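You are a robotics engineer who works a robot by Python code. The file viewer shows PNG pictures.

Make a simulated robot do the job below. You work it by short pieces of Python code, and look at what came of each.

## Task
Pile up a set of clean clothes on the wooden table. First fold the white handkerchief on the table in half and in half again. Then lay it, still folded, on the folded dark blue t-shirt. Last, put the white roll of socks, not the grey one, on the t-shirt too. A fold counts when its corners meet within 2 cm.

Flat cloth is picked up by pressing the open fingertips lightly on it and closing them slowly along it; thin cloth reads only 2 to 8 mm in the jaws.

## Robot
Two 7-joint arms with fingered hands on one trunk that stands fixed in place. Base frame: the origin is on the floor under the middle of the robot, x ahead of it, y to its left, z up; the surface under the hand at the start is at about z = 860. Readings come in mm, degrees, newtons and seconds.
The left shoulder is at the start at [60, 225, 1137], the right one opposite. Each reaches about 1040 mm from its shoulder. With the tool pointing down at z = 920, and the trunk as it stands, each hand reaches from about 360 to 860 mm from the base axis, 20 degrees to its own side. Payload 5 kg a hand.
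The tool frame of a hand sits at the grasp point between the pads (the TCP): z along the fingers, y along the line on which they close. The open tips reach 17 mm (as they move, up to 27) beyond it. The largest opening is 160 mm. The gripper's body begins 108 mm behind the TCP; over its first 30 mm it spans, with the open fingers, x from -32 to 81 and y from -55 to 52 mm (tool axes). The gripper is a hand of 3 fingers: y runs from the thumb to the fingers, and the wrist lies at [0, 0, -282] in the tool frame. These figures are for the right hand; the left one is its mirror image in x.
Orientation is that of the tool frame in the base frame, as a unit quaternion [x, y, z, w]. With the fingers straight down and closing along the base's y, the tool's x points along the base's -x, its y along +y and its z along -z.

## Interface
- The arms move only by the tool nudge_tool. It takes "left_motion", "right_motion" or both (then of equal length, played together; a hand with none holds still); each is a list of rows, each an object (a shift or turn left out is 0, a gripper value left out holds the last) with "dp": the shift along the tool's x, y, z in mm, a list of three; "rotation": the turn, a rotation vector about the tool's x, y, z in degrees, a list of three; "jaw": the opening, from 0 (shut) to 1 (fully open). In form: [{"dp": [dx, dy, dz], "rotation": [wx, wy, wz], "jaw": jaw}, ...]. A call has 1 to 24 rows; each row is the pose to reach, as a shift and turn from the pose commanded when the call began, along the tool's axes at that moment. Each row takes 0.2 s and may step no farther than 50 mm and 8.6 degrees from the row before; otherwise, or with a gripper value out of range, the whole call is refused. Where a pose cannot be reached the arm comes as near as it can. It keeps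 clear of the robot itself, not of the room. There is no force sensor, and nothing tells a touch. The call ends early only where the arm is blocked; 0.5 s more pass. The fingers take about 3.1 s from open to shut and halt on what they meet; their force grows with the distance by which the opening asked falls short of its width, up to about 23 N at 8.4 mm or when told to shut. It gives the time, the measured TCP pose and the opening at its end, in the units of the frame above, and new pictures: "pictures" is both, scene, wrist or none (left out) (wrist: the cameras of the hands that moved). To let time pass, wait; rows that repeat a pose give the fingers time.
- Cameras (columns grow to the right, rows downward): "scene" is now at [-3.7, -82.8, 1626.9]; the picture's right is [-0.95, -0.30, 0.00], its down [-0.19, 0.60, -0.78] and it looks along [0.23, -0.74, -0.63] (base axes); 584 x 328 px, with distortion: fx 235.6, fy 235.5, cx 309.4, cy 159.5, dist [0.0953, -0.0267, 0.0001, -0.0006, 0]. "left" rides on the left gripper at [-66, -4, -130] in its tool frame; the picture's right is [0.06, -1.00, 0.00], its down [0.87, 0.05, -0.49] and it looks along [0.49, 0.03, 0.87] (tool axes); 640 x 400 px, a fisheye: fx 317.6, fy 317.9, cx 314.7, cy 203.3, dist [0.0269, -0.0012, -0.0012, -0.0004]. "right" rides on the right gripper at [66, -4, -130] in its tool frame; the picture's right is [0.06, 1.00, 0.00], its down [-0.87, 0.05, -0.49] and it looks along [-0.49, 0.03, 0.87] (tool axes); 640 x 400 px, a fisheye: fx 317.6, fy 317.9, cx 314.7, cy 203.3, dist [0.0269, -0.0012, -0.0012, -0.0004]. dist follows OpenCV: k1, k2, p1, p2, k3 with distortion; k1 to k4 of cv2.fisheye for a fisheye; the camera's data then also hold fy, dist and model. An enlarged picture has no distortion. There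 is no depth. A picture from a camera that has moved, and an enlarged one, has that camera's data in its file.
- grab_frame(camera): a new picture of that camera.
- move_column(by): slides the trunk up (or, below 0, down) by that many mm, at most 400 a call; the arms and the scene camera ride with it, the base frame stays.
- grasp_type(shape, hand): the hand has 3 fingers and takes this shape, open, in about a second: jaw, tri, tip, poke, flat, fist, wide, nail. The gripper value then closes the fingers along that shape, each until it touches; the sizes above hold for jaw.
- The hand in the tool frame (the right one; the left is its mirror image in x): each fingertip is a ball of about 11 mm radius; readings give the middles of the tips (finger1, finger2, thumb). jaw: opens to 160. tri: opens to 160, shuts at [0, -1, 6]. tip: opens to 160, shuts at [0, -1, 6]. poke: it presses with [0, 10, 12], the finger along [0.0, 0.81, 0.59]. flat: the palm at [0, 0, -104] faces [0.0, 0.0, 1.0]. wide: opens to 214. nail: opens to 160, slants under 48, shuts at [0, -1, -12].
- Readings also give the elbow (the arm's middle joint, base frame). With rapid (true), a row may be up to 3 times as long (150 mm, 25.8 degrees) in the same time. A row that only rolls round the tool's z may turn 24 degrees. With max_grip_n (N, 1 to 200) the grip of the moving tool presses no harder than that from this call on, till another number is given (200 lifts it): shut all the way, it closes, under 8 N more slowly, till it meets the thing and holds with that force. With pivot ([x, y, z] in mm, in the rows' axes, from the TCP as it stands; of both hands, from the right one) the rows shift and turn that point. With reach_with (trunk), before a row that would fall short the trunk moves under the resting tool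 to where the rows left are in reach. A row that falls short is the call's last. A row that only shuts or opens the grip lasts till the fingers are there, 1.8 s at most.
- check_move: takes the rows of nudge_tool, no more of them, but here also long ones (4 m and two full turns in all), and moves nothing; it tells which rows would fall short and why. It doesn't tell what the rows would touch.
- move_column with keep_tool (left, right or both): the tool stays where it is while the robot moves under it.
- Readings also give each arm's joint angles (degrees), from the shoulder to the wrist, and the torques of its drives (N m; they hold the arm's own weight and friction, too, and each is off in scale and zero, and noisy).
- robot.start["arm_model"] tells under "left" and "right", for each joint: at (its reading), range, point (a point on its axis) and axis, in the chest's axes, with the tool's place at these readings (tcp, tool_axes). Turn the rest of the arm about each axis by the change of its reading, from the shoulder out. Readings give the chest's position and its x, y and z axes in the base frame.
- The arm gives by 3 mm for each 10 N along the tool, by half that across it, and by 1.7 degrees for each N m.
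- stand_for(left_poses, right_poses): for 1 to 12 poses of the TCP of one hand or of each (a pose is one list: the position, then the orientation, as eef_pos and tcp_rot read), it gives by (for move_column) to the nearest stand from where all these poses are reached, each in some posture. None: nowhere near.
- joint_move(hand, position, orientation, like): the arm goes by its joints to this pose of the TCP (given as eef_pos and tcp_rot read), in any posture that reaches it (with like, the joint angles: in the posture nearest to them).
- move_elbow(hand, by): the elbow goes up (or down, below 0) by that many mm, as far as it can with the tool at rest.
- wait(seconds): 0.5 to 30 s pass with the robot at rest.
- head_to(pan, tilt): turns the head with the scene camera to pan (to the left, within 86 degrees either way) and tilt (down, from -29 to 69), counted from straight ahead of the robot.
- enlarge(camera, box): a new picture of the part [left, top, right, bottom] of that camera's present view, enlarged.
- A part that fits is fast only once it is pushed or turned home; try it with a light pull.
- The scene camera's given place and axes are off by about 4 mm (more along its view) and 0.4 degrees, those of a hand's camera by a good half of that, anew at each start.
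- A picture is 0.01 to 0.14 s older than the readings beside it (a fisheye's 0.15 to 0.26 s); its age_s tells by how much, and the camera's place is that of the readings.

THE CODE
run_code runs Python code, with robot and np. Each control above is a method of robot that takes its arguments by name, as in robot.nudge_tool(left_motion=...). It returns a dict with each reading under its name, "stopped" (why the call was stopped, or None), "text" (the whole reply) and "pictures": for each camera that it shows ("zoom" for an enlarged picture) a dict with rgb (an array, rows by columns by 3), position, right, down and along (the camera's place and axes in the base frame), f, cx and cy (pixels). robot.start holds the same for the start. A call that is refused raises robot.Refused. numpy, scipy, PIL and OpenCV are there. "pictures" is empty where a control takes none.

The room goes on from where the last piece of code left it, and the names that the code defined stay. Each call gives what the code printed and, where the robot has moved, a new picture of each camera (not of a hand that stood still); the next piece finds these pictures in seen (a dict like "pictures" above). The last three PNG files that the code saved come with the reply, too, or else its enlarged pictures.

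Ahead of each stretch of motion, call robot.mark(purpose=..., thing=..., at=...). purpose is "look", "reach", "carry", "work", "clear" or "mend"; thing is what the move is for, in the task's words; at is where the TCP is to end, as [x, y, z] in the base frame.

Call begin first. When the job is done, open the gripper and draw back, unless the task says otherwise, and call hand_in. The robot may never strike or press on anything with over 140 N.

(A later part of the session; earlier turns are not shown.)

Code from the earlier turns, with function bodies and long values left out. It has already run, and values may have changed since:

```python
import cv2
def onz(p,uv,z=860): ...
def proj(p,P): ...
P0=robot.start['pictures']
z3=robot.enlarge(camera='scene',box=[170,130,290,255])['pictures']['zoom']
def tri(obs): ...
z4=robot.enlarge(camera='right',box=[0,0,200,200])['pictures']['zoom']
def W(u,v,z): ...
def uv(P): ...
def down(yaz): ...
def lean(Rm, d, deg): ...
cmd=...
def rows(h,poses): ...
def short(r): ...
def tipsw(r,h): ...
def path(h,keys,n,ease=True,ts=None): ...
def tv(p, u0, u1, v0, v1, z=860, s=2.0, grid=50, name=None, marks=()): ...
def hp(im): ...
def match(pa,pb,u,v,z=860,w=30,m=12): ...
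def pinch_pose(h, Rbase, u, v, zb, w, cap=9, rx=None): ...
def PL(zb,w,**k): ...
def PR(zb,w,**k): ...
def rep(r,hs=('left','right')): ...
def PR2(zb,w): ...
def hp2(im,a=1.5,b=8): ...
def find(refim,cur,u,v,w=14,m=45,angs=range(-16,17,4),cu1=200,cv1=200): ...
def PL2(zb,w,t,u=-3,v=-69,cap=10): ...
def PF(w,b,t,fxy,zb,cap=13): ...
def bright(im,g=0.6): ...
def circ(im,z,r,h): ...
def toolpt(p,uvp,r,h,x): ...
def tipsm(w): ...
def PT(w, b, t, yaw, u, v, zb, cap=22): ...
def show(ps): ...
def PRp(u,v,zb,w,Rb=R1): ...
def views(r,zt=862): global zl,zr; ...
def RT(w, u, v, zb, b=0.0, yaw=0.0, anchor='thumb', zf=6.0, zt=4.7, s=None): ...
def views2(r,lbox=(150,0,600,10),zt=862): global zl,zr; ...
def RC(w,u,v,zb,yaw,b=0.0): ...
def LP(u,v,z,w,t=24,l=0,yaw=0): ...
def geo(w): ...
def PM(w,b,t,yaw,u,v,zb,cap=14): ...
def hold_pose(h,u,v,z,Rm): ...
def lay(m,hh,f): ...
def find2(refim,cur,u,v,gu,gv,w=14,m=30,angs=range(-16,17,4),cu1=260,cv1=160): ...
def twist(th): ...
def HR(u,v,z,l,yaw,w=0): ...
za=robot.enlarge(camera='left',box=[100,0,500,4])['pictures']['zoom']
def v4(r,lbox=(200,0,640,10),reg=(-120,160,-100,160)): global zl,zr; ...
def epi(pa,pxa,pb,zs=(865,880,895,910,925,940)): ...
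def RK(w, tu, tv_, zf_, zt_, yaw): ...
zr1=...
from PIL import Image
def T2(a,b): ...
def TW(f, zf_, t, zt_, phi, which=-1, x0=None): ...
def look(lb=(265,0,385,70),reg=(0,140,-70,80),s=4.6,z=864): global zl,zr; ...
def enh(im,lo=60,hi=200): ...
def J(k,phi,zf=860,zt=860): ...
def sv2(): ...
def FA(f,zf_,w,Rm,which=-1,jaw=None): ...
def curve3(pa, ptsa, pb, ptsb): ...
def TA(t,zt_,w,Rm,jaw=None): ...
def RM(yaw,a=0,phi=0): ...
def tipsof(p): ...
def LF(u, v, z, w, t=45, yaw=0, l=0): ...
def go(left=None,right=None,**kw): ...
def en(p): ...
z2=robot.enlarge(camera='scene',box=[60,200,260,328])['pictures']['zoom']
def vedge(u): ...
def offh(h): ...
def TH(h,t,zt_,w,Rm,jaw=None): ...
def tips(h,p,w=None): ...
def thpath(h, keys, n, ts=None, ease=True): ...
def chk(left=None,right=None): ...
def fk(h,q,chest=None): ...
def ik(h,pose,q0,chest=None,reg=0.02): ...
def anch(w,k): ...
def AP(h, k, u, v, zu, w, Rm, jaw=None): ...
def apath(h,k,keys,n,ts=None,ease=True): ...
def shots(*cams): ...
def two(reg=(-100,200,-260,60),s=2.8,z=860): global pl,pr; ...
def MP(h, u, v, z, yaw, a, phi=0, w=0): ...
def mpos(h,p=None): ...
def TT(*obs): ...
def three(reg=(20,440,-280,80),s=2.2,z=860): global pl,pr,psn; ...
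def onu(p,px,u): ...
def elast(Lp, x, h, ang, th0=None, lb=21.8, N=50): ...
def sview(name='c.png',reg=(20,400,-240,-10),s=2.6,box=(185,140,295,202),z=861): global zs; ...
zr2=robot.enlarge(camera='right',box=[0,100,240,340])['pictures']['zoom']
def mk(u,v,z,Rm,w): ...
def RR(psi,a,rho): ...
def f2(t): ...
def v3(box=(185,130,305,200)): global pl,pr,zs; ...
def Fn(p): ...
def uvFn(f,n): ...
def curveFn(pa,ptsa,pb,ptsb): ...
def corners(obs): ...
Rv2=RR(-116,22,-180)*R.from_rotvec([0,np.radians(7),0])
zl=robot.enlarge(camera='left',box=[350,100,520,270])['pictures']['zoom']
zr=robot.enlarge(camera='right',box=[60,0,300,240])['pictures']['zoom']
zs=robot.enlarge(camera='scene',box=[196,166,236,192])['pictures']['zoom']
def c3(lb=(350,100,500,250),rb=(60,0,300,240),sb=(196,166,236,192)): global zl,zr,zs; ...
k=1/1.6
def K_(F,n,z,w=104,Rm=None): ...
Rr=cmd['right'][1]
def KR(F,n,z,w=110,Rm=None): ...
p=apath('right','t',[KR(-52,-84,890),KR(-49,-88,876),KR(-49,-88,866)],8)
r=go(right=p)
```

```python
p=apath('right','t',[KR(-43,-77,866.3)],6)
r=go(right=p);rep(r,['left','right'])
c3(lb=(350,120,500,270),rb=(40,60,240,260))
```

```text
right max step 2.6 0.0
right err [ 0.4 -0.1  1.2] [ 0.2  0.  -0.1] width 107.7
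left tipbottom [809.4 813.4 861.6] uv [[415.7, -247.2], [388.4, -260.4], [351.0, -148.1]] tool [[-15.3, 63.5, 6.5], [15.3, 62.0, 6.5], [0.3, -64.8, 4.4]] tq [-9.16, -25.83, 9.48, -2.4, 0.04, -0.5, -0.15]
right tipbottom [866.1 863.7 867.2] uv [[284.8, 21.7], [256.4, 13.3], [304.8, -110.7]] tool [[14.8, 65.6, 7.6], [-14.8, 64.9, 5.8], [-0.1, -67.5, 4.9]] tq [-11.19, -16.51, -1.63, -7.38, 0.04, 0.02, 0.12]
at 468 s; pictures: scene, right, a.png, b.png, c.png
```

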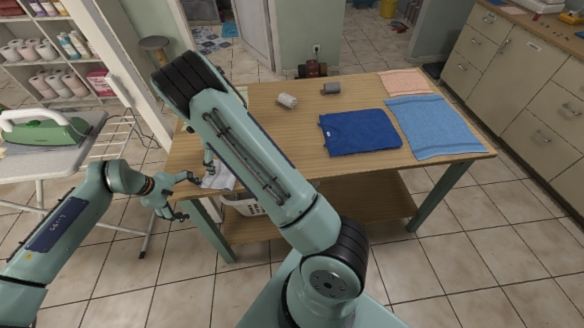

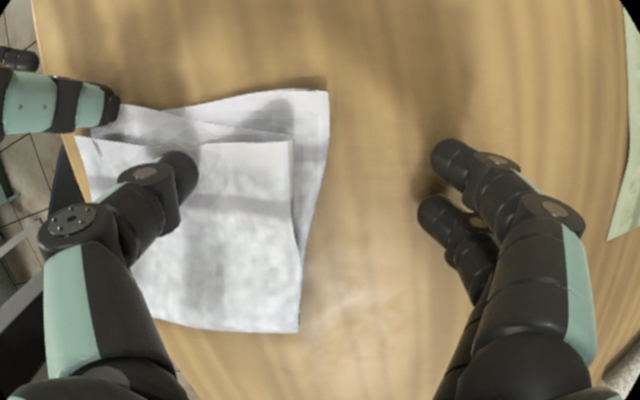

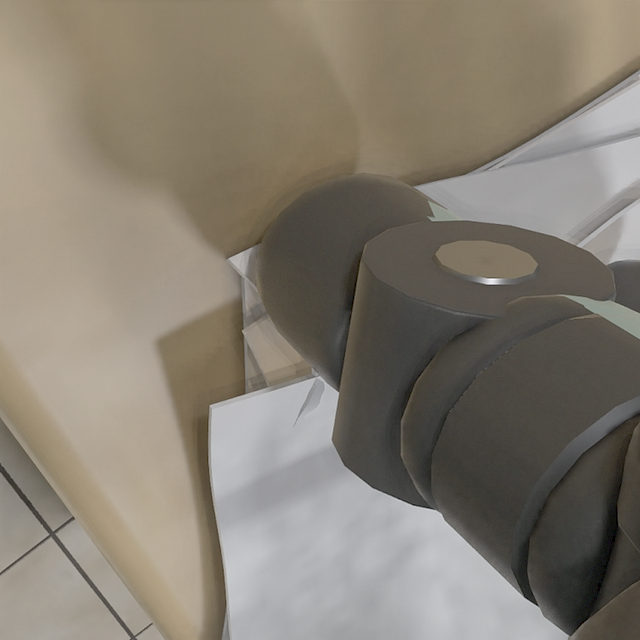

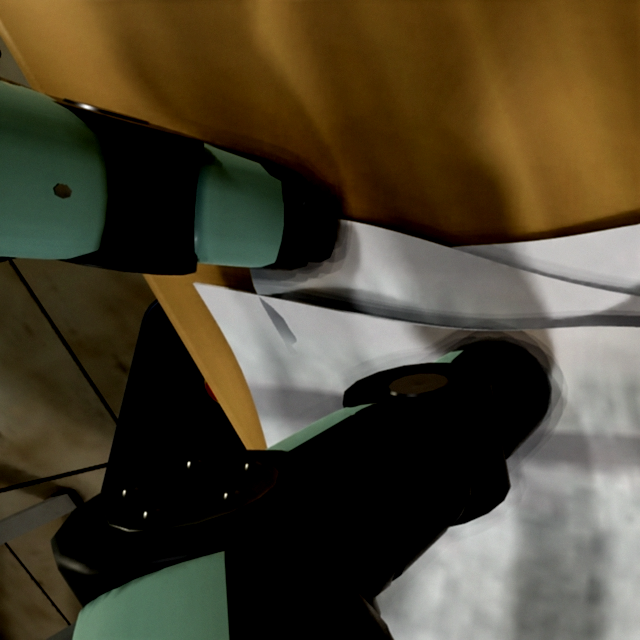

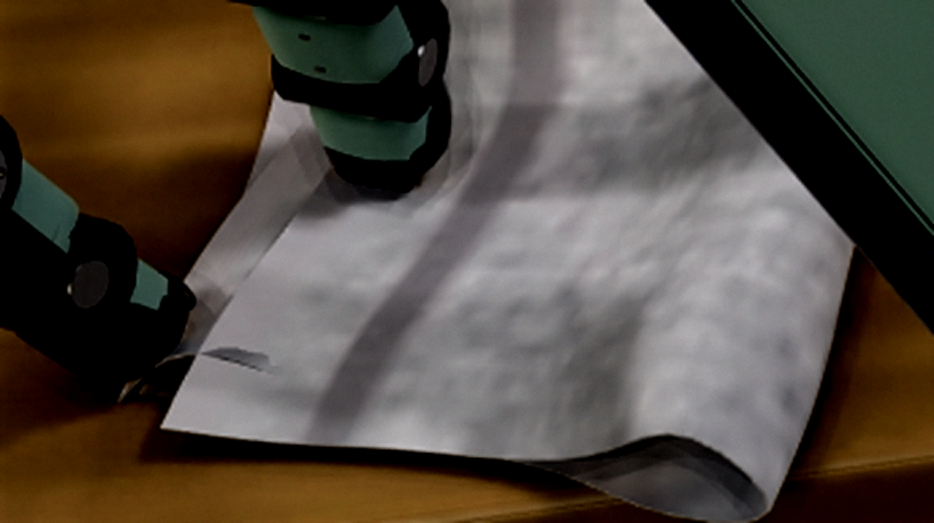

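```python
robot.mark(purpose='work',thing='white handkerchief',at=list(map(float,AP('right','t',*KR(-46,-128,866))[0])))
p=apath('right','t',[KR(-44,-80,882),KR(-46,-122,886),KR(-46,-128,876),KR(-46,-128,866)],10)
r=go(right=p);rep(r,['left','right'])
c3(lb=(350,120,500,270),rb=(100,80,300,280))
```

```text
right max step 12.1 0.0
right err [1.4 0.4 1.2] [0.3 0.  0. ] width 107.7
left tipbottom [809.7 813.7 861.2] uv [[416.0, -247.2], [388.6, -260.4], [352.3, -149.1]] tool [[-15.3, 63.5, 6.5], [15.3, 62.0, 6.5], [-0.3, -63.4, 4.5]] tq [-8.43, -24.87, 9.53, -2.18, -0.06, -0.55, -0.13]
right tipbottom [865.7 863.3 867. ] uv [[301.2, -26.8], [272.9, -35.1], [321.0, -159.3]] tool [[14.8, 65.6, 7.6], [-14.8, 64.9, 5.8], [-0.1, -67.5, 4.9]] tq [-11.16, -15.46, -1.5, -7.08, 0.02, -0.01, 0.02]
at 470 s; pictures: scene, right, a.png, b.png, c.png
```

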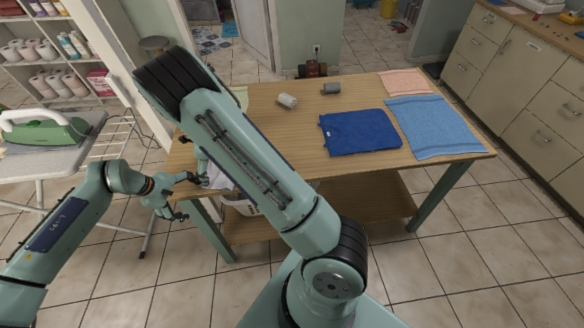

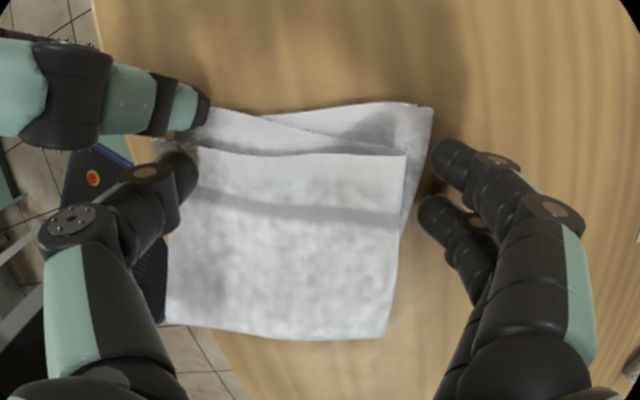

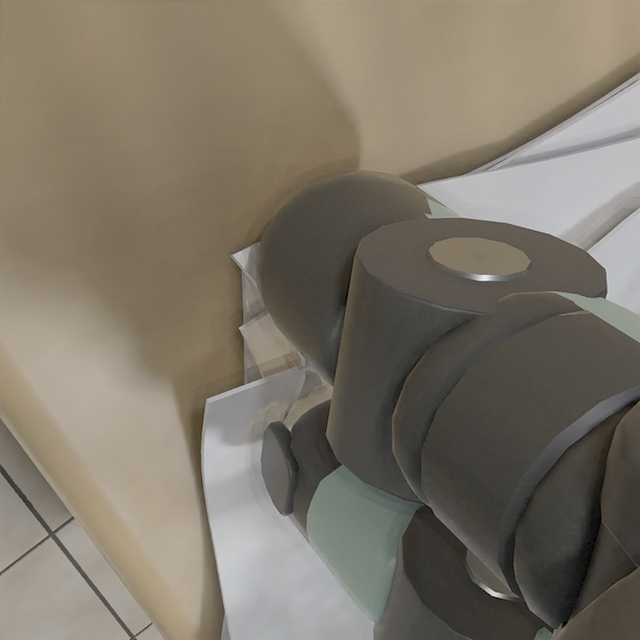

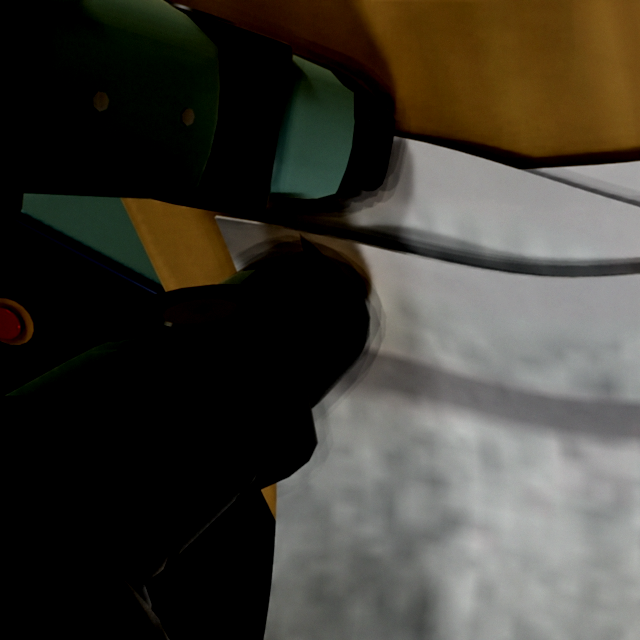

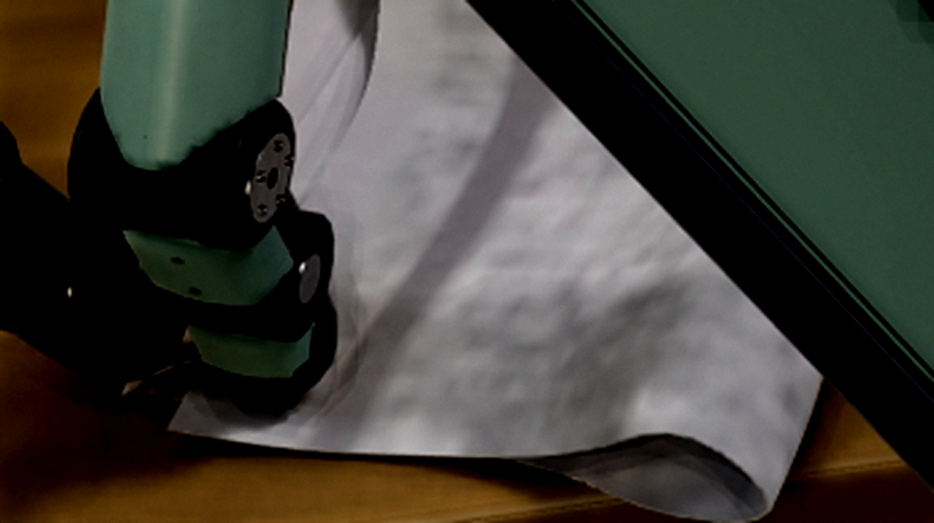

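```python
robot.mark(purpose='clear',thing='white handkerchief',at=list(map(float,AP('left','t',*K_(0,-188,888))[0])))
p=apath('left','t',[K_(-13,-131,872),K_(-6,-150,886),K_(0,-188,888)],8)
r=go(left=p);rep(r,['left','right'])
c3(lb=(400,120,550,270),rb=(100,80,300,280))
```

```text
left max step 12.3 0.0
left err [-1.2  0.3  1.6] [-0.2 -0.2  0.4] width 103.3
left tipbottom [837.6 841.6 889.7] uv [[448.5, -295.9], [421.1, -309.1], [384.3, -197.8]] tool [[-15.3, 63.5, 6.5], [15.3, 62.0, 6.5], [0.5, -63.8, 4.1]] tq [-8.91, -23.85, 9.95, -2.53, 0.13, -0.4, -0.04]
right tipbottom [866.  863.6 867.1] uv [[301.4, -26.6], [273.0, -34.9], [321.1, -159.1]] tool [[14.8, 65.6, 7.6], [-14.8, 64.9, 5.8], [-0.1, -67.5, 4.9]] tq [-11.07, -15.1, -1.82, -6.63, -0.02, 0.04, 0.09]
at 472 s; pictures: scene, left, a.png, b.png, c.png
```

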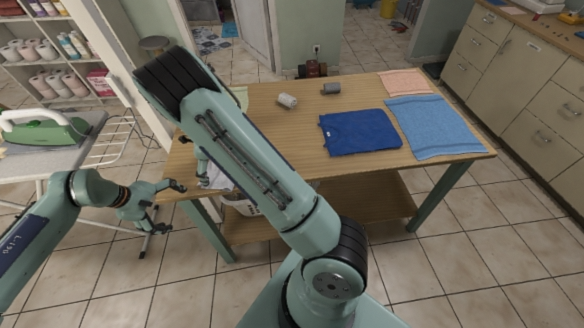

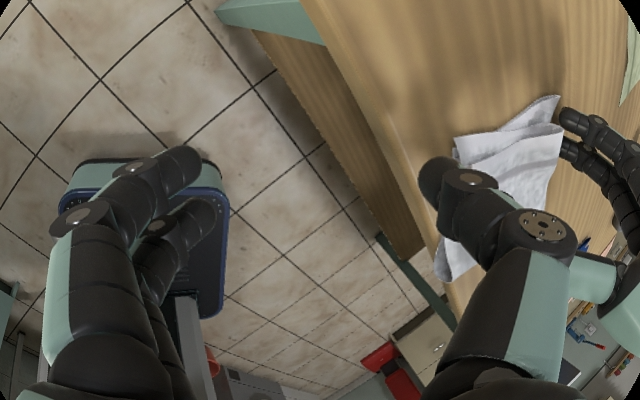

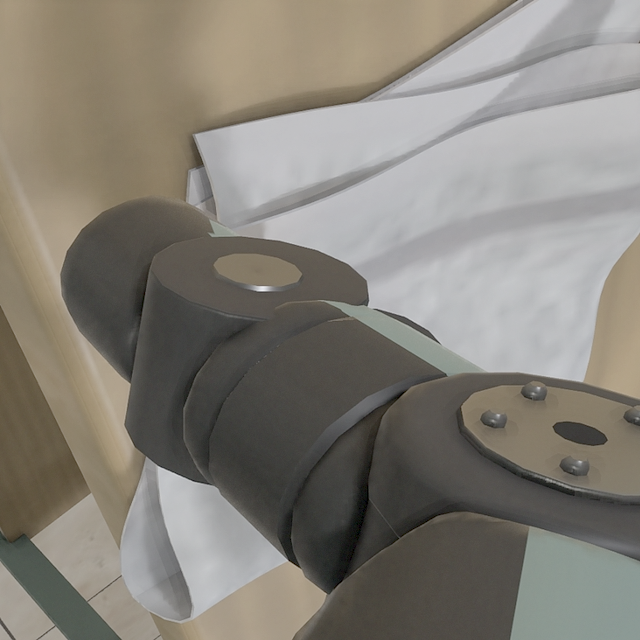

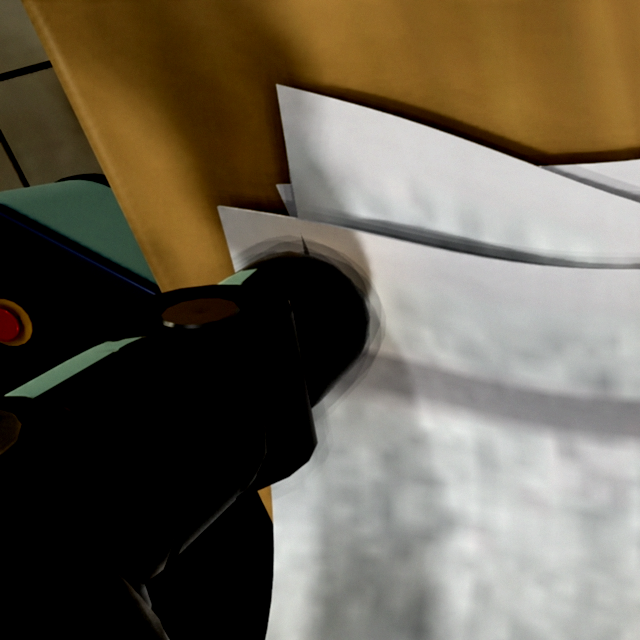

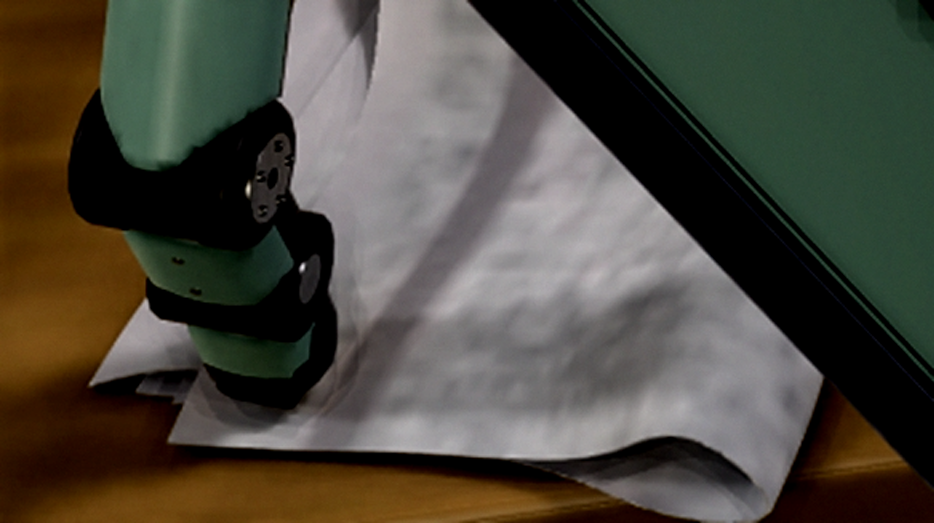

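```python
P=corners({'A':[(zl,(192,134)),(zr,(276,84)),(zs,(88*k,385*k))],'C':[(zl,(187,169)),(zr,(275,184)),(zs,(136*k,392*k))],'D':[(zr,(216,206)),(zs,(168*k,442*k))]})
```

```text
A ([361.4, -156.6], 860.8, [1.5, 0.5, 1.3]) [-6.8, -141.3]
C ([349.6, -160.5], 861.5, [3.9, 5.1, 2.6]) [-19.2, -140.8]
D ([343.1, -173.5], 865.0, [0.3, 0.3]) [-29.8, -150.6]
{'AC': (12.4, 12.4), 'AD': (24.9, 25.3), 'CD': (14.5, 14.9)}
at 472 s; pictures: none, as the robot has not moved
```

```python
for nm,v in list(globals().items()):
    if isinstance(v,dict) and 'rgb' in v:
        print(nm,v['rgb'].shape,np.round(uv(np.array(v['position'])),0).ravel(),round(v['position'][2]),round(v['f']),v.get('model'))
    elif isinstance(v,dict) and any(isinstance(x,dict) and 'rgb' in x for x in v.values()):
        print('D',nm,list(v.keys()))
import os,glob
print(sorted(glob.glob('*'))[:100])
print(robot.start['pictures'].keys())
```

```text
D seen ['scene', 'right', 'left']
s (328, 584, 3) [  12. -720.] 1619 236 radial
D P0 ['scene', 'right', 'left']
z1 (640, 640, 3) [-163. -211.] 1012 742 None
z2 (327, 584, 3) [ -32. -730.] 1627 622 None
z3 (327, 584, 3) [ -14. -718.] 1627 624 None
z4 (640, 640, 3) [-22. -99.] 1268 300 None
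za (640, 640, 3) [  65. -215.] 1053 375 None
zb (640, 640, 3) [  2. -45.] 1102 627 None
zc (640, 640, 3) [-16. -43.] 1007 789 None
pl (400, 640, 3) [ 405. -136.] 992 318 fisheye
pr (400, 640, 3) [370. -41.] 1024 318 fisheye
D H1 ['scene', 'right', 'left']
zr (640, 640, 3) [348. -84.] 1021 809 None
zl (640, 640, 3) [ 503. -255.] 995 990 None
D H2 ['scene', 'right', 'left']
D H3 ['scene', 'right', 'left']
zl2 (640, 640, 3) [ 117. -276.] 1081 1225 None
zm (640, 640, 3) [-22. -86.] 1026 587 None
H4 (400, 640, 3) [-22. -74.] 1027 318 fisheye
zz (640, 640, 3) [243. -42.] 1009 948 None
z5 (640, 640, 3) [-34. -80.] 1023 1145 None
z6 (640, 640, 3) [-6. 30.] 1008 329 None
g (400, 640, 3) [ 118. -276.] 1082 318 fisheye
zs (327, 584, 3) [  12. -720.] 1620 2991 None
zl_side (640, 640, 3) [ -51. -202.] 1047 540 None
zs2 (327, 584, 3) [  12. -720.] 1610 1727 None
zr1 (640, 640, 3) [ 17. 141.] 1011 452 None
zl1 (640, 640, 3) [ 118. -276.] 1082 750 None
zr2 (640, 640, 3) [182. -16.] 1016 467 None
psn (328, 584, 3) [  12. -720.] 1610 236 radial
D p0 ['scene', 'right', 'left']
l (400, 640, 3) [ 450. -228.] 1006 318 fisheye
r_ (400, 640, 3) [282. -21.] 1078 318 fisheye
['a.png', 'b.png', 'c.png', 'now.json', 'pics', 'printed.txt']
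dict_keys(['scene', 'right', 'left'])
at 472 s; pictures: none, as the robot has not moved
```

```python
ims=[]
for p_ in (z2,z3,P0['right'],z4):
    ims.append(cv2.resize(p_['rgb'],(640,int(640*p_['rgb'].shape[0]/p_['rgb'].shape[1]))))
Image.fromarray(np.vstack(ims[:3])).save('a.png')
Image.fromarray(np.hstack([z4['rgb'],za['rgb']])).save('b.png')
Image.fromarray(np.hstack([zr1['rgb'],zr2['rgb']])).save('c.png')
```

```text
at 472 s; pictures: a.png, b.png, c.png
```

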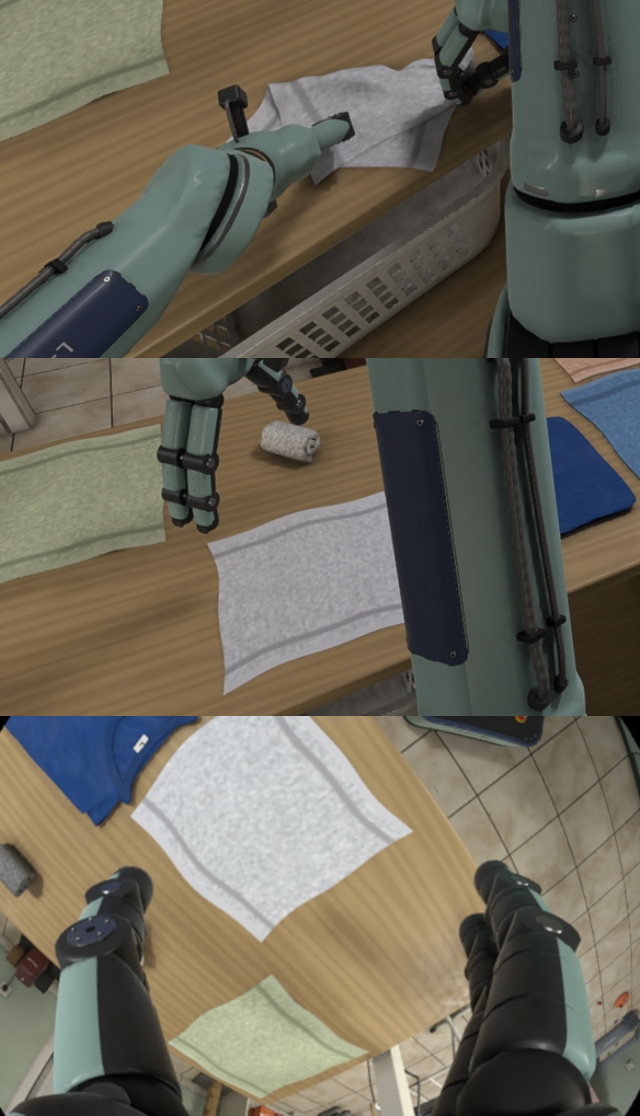

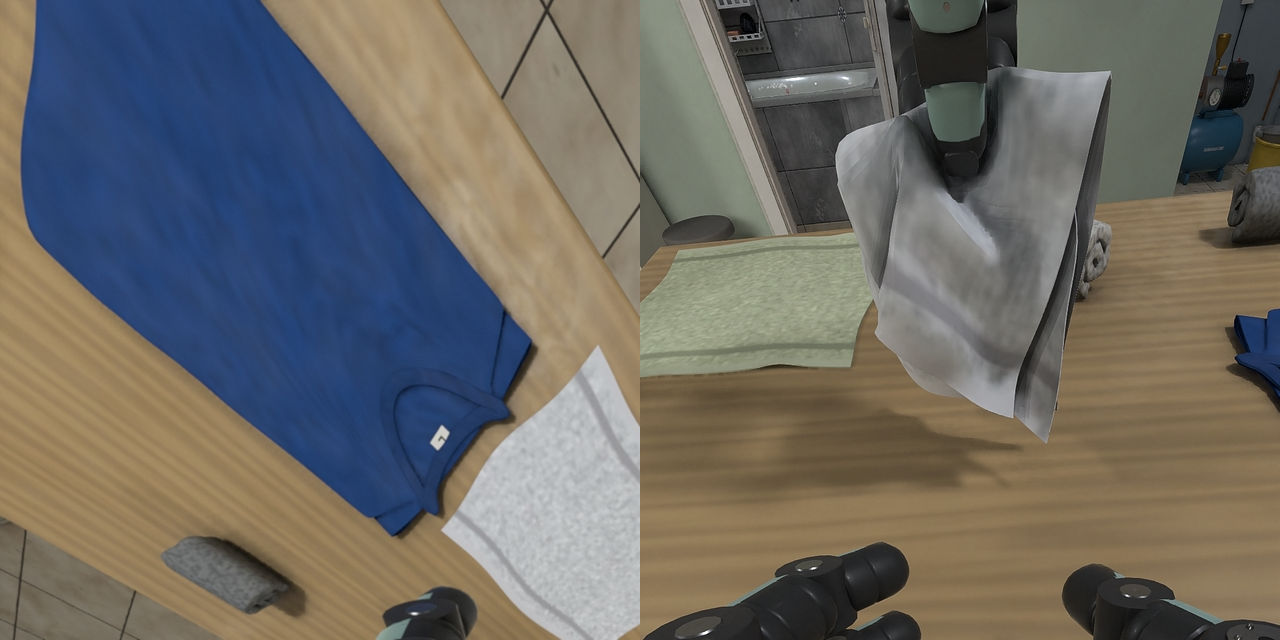

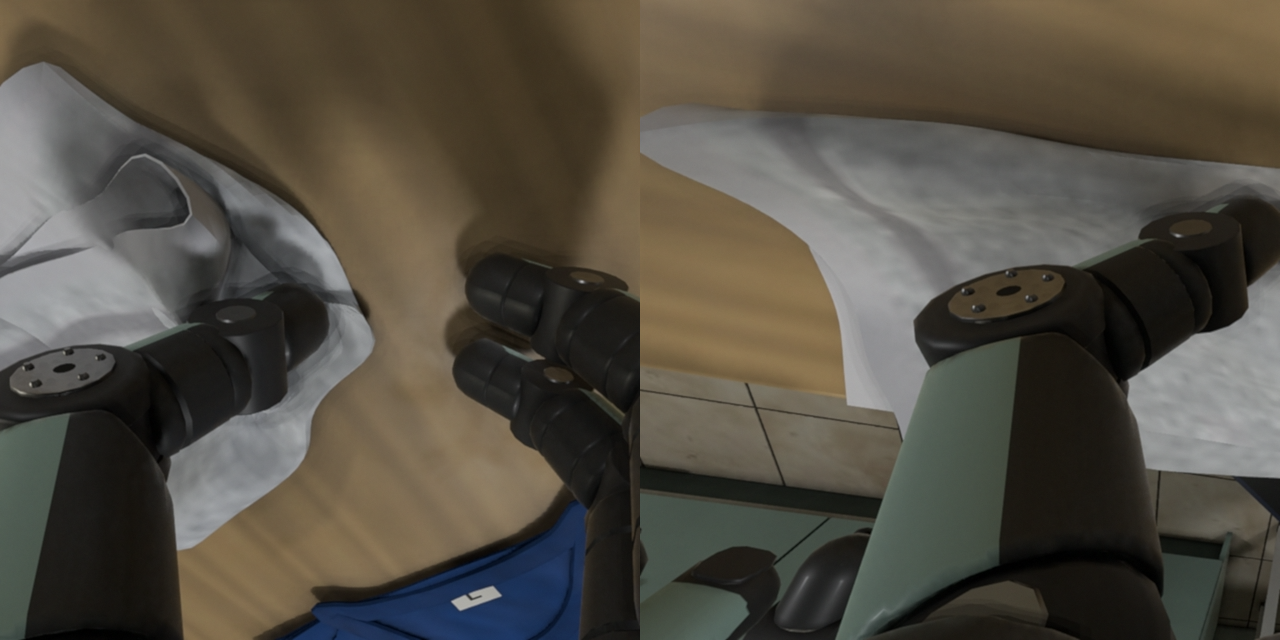

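```python
print(sorted(os.listdir('pics'))[:20],len(os.listdir('pics')))
a1=tv(P0['right'],-220,220,-220,220,z=861,s=1.6)
a2=tv(z4,-220,220,-220,220,z=861,s=1.6)
a3=tv(z3,-220,220,-220,220,z=861,s=1.6)
Image.fromarray(np.hstack([a1,a2])).save('a.png');Image.fromarray(a3).save('b.png')
```

```text
['000_left.json', '000_left.png', '000_right.json', '000_right.png', '000_scene.json', '000_scene.png', '001_left.json', '001_left.png', '001_right.json', '001_right.png', '001_scene.json', '001_scene.png', '002_zoom.json', '002_zoom.png', '003_zoom.json', '003_zoom.png', '004_zoom.json', '004_zoom.png', '005_zoom.json', '005_zoom.png'] 1792
at 472 s; pictures: a.png, b.png
```

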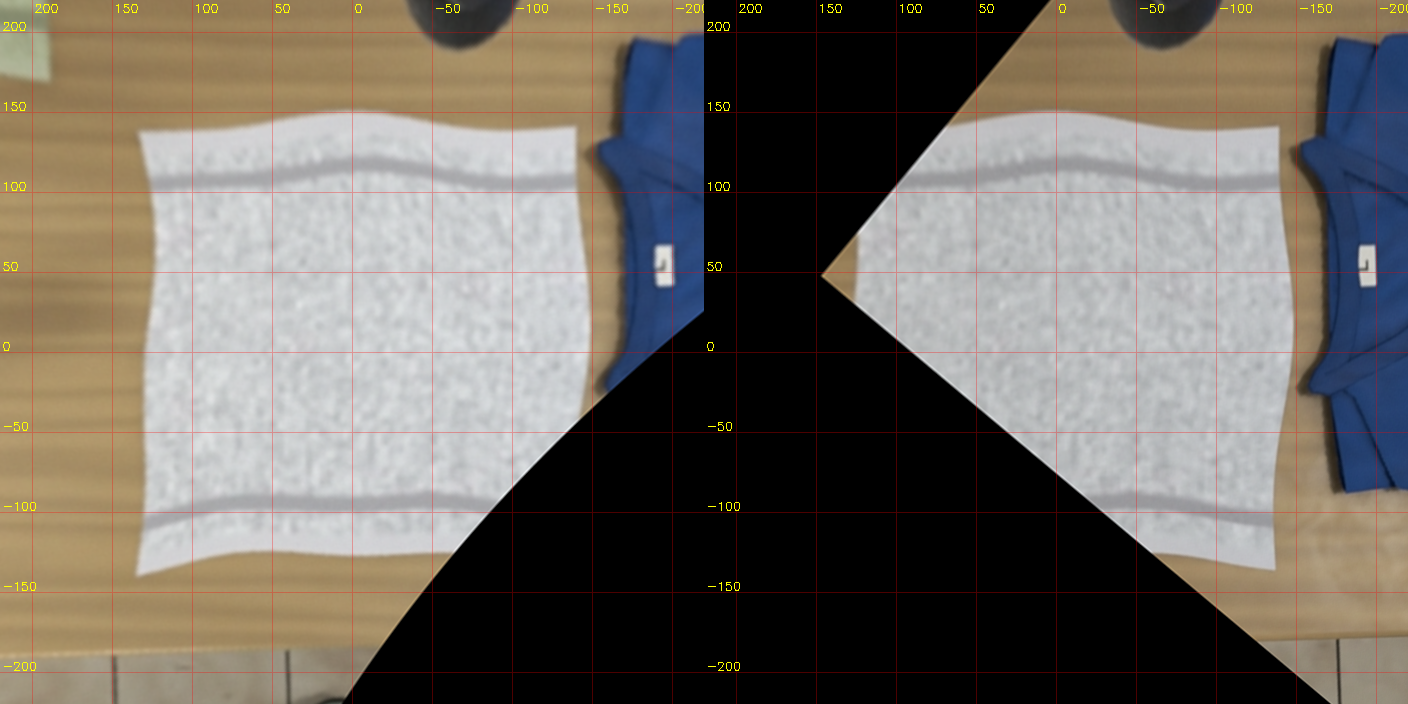

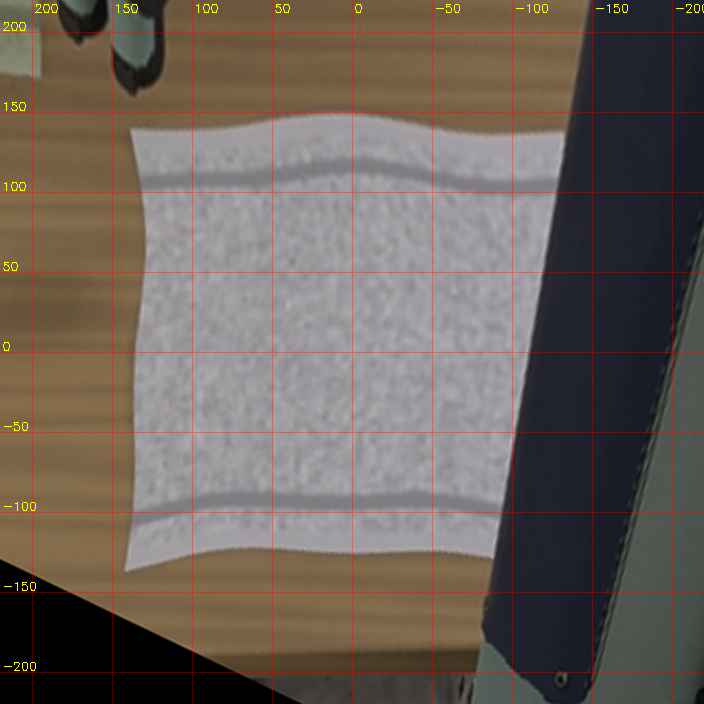

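```python
robot.mark(purpose='work',thing='white handkerchief',at=list(map(float,AP('right','t',*KR(-39,-153,858.8))[0])))
pl_=apath('left','t',[K_(-3,-145,884),K_(-5,-131,872),K_(-5,-131,858.3),K_(-5,-131,858.3)],10,ts=[0,0.35,0.55,0.8,1])
pr_=apath('right','t',[KR(-46,-128,866),KR(-46,-131,877),KR(-41,-152,876),KR(-39,-153.5,868),KR(-39,-153.5,858.5)],10,ts=[0,0.2,0.35,0.6,0.78,1])
for q in pr_[-1:]: print(tips('right',q))
```

```text
left max step 13.0 0.0
right max step 12.9 0.0
[[ 315.6  -48.1  859.4]
 [ 286.9  -55.8  855.2]
 [ 335.5 -179.4  858.5]]
at 472 s; pictures: none, as the robot has not moved
```

```python
Rr2=RM(-105,-8,8)
def KR2(F,n,z,w=124,Rm=None):
    u,v=uvFn(F,n);return (u,v,z,w,Rr2 if Rm is None else Rm)
pr_=apath('right','t',[KR(-46,-130,877),KR2(-42,-151,878),KR2(-40,-154,868),KR2(-40,-154,858.0)],10,ts=[0,0.25,0.6,0.78,1])
pl_=apath('left','t',[K_(-3,-145,884),K_(-5,-131,872),K_(-5,-131,858.3),K_(-5,-131,858.3)],10,ts=[0,0.35,0.55,0.8,1])
t_=tips('right',pr_[-1]);print(t_,[Fn(x[:2]) for x in t_])
chk(left=pl_,right=pr_)
r=go(left=pl_,right=pr_);rep(r,['left','right'])
c3(lb=(350,120,500,270),rb=(80,80,280,280))
```

```text
right max step 8.0 2.8
left max step 13.0 0.0
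[[ 311.6  -36.9  879.2]
 [ 282.8  -44.   875. ]
 [ 334.8 -180.2  858. ]] [[-11.2, -11.7], [-40.7, -8.2], [-40.0, -154.0]]
every row is in reach
left fingertips at the last pose, as now bent (base frame): [[640.0, -129.0, 820.0], [611.0, -137.0, 823.0], [661.0, -244.0, 871.0]]
right fingertips at the last pose, as now bent (base frame): [[697.0, -350.0, 889.0], [671.0, -364.0, 886.0], [622.0, -241.0, 871.0]]
left err [0.4 0.2 2.4] [-0.3 -0.2  0.4] width 104.1
right err [0.5 0.  5.1] [0.6 0.1 0. ] width 123.4
left tipbottom [808.6 812.6 860.3] uv [[424.8, -243.1], [397.4, -256.2], [360.2, -144.6]] tool [[-15.3, 63.5, 6.5], [15.3, 62.0, 6.5], [0.6, -64.1, 4.9]] tq [-8.02, -23.73, 8.81, -0.67, 0.02, -0.48, -0.12]
right tipbottom [881.8 879.7 863.8] uv [[311.8, -37.5], [282.5, -43.8], [334.6, -181.6]] tool [[14.8, 72.1, 7.2], [-15.2, 73.3, 5.2], [-0.2, -74.1, 4.2]] tq [-8.39, -11.96, -1.24, -4.58, -0.62, -0.02, 0.0]
at 475 s; pictures: scene, right, left, a.png, b.png, c.png
```

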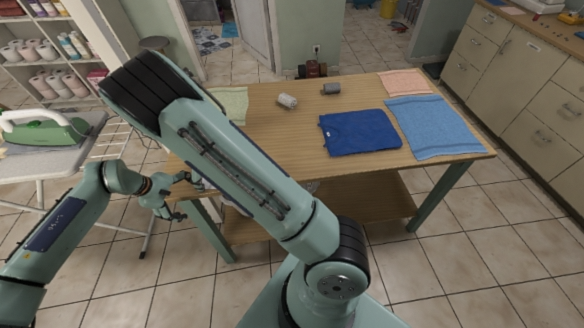

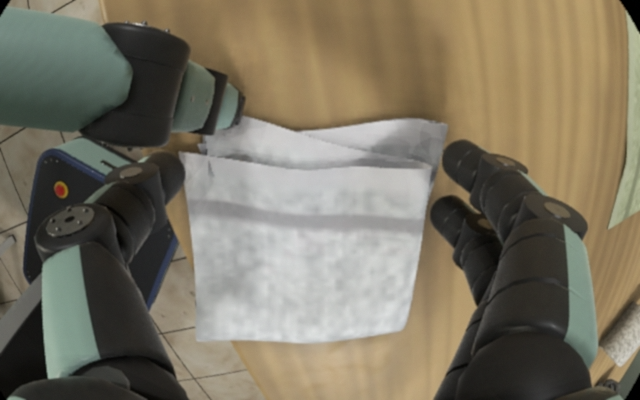

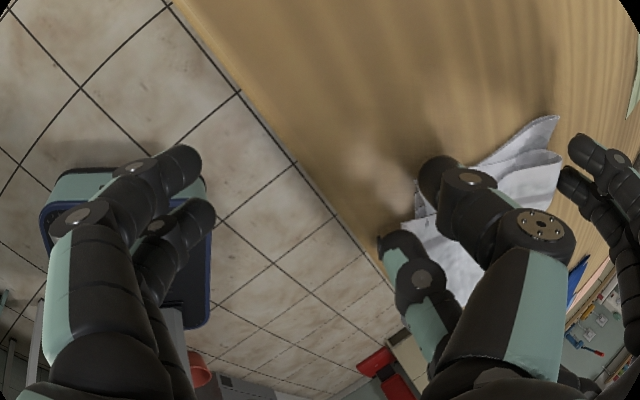

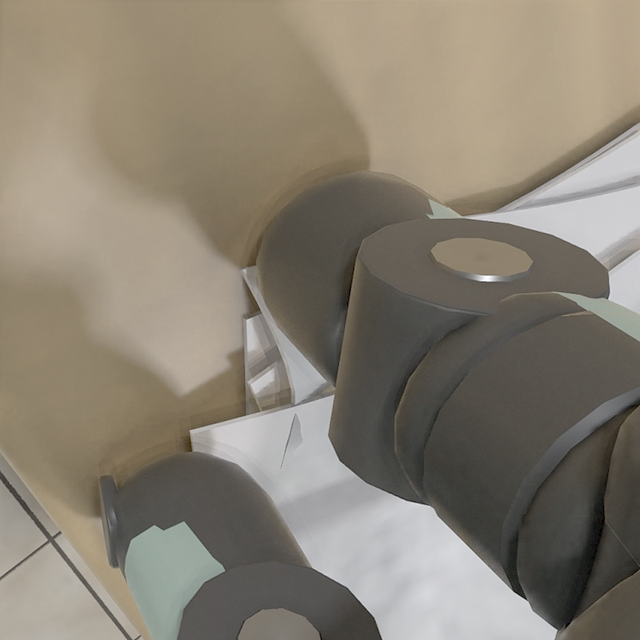

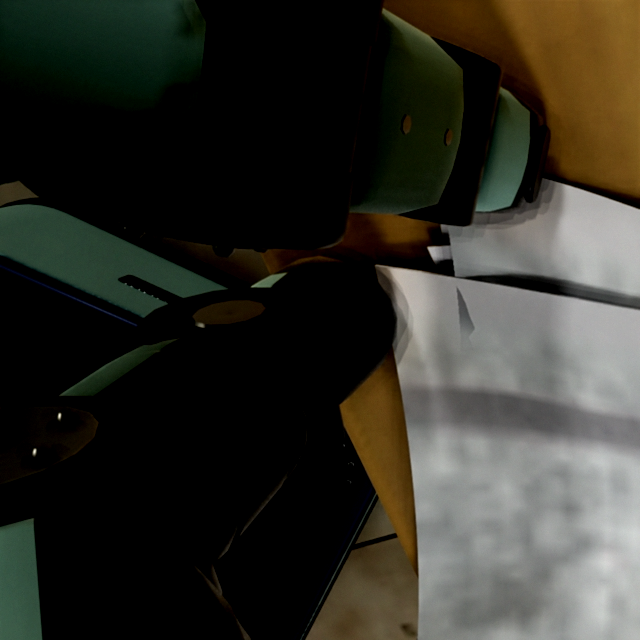

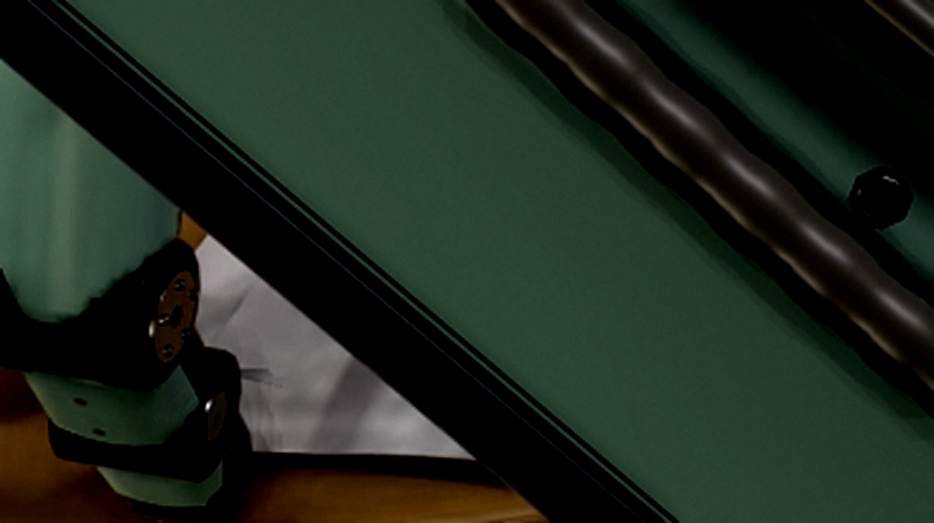

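```python
Rr2=RM(-105,-3,8)
pr_=apath('right','t',[KR2(-40,-154,869,134,RM(-105,-6,8)),KR2(-39,-152.5,869,152),KR2(-39,-152.5,859,152)],8,ts=[0,0.3,0.65,1])
t_=tips('right',pr_[-1]);print(t_,[Fn(x[:2]) for x in t_])
r=go(right=pr_);rep(r,['left','right'])
c3(lb=(350,150,500,300),rb=(60,80,260,280))
```

```text
right max step 6.4 1.3
[[ 304.4   -6.9  869. ]
 [ 275.7  -14.3  864.8]
 [ 335.2 -178.5  859. ]] [[-7.4, 18.9], [-36.9, 22.1], [-39.0, -152.5]]
right err [-0.2 -1.   1.9] [ 0.2  0.2 -0.1] width 151.9
left tipbottom [808.9 812.9 861.6] uv [[424.3, -244.2], [396.9, -257.4], [360.7, -145.9]] tool [[-15.3, 63.5, 6.5], [15.3, 62.0, 6.5], [0.0, -64.0, 3.7]] tq [-8.4, -25.68, 8.67, -2.15, 0.1, -0.14, -0.14]
right tipbottom [870.5 866.3 860.6] uv [[303.3, -6.4], [274.1, -14.1], [334.1, -179.4]] tool [[15.2, 87.2, 5.6], [-15.3, 87.1, 5.6], [-0.1, -88.1, 5.1]] tq [-10.96, -14.99, -2.05, -6.42, -0.06, -0.16, 0.1]
at 477 s; pictures: scene, right, a.png, b.png, c.png
```

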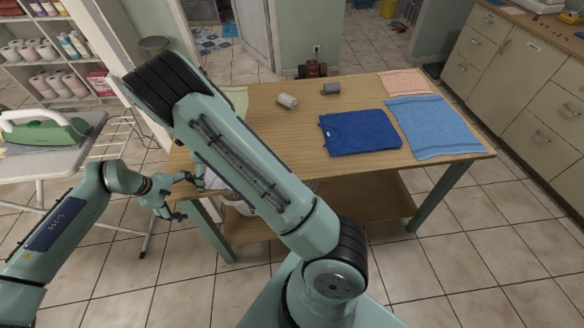

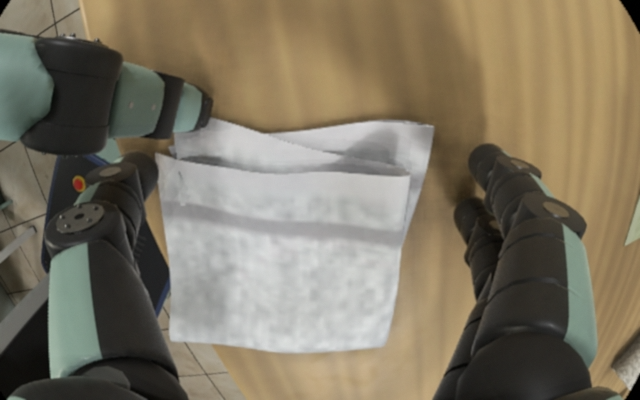

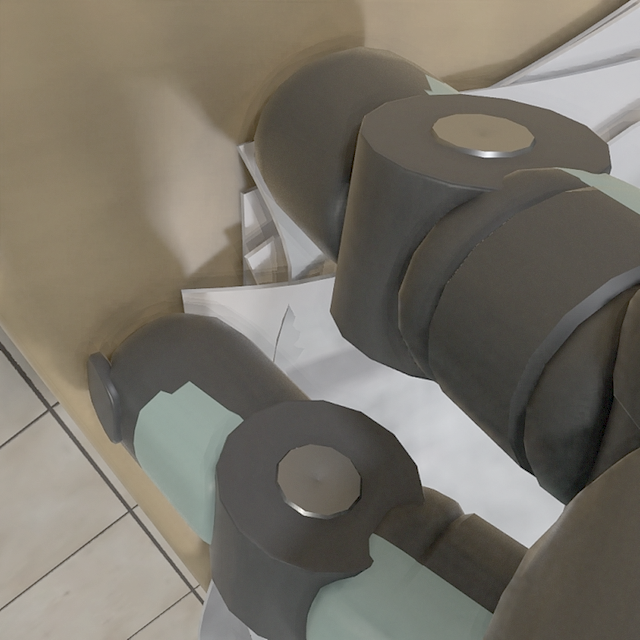

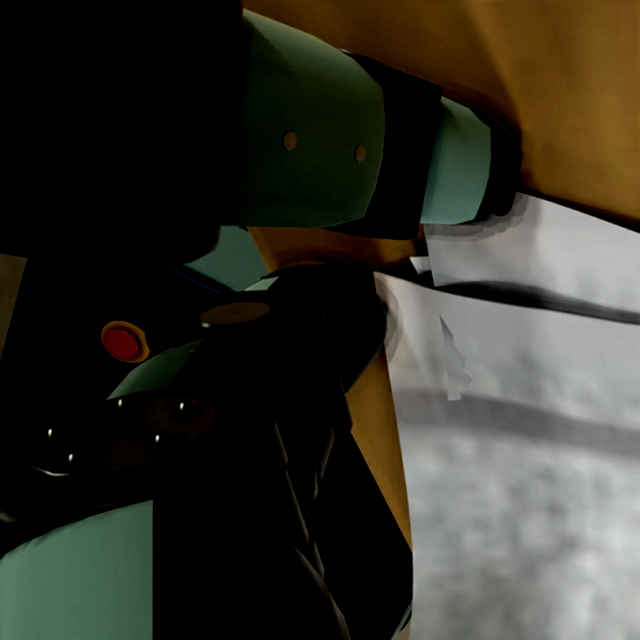

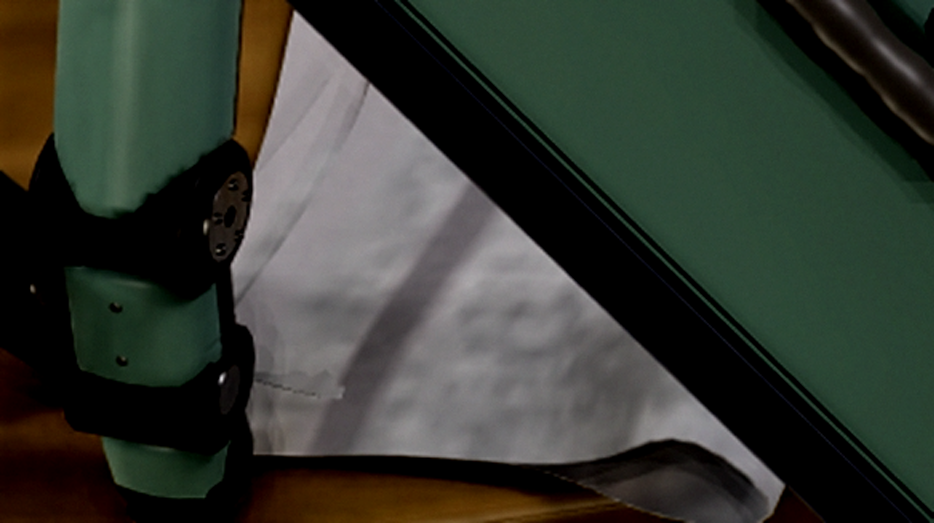

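```python
pr_=apath('right','t',[KR2(-28,-151.5,858.8,152)],6)
r=go(right=pr_);rep(r,['left','right'])
c3(lb=(350,150,500,300),rb=(60,80,260,280))
```

```text
right max step 2.3 0.0
right err [1.6 0.2 1.8] [ 0.2  0.2 -0.2] width 151.9
left tipbottom [809.3 813.3 861. ] uv [[424.5, -244.1], [397.1, -257.3], [360.0, -144.7]] tool [[-15.3, 63.5, 6.5], [15.3, 62.0, 6.5], [-0.1, -64.8, 5.1]] tq [-7.56, -24.71, 9.05, -1.31, 0.07, -0.16, -0.14]
right tipbottom [870.2 865.9 860.3] uv [[315.2, -1.3], [286.0, -9.1], [346.3, -174.2]] tool [[15.2, 87.2, 5.6], [-15.3, 87.1, 5.6], [-0.1, -88.1, 5.1]] tq [-11.14, -15.4, -2.18, -7.02, -0.04, -0.09, 0.06]
at 478 s; pictures: scene, right, a.png, b.png, c.png
```

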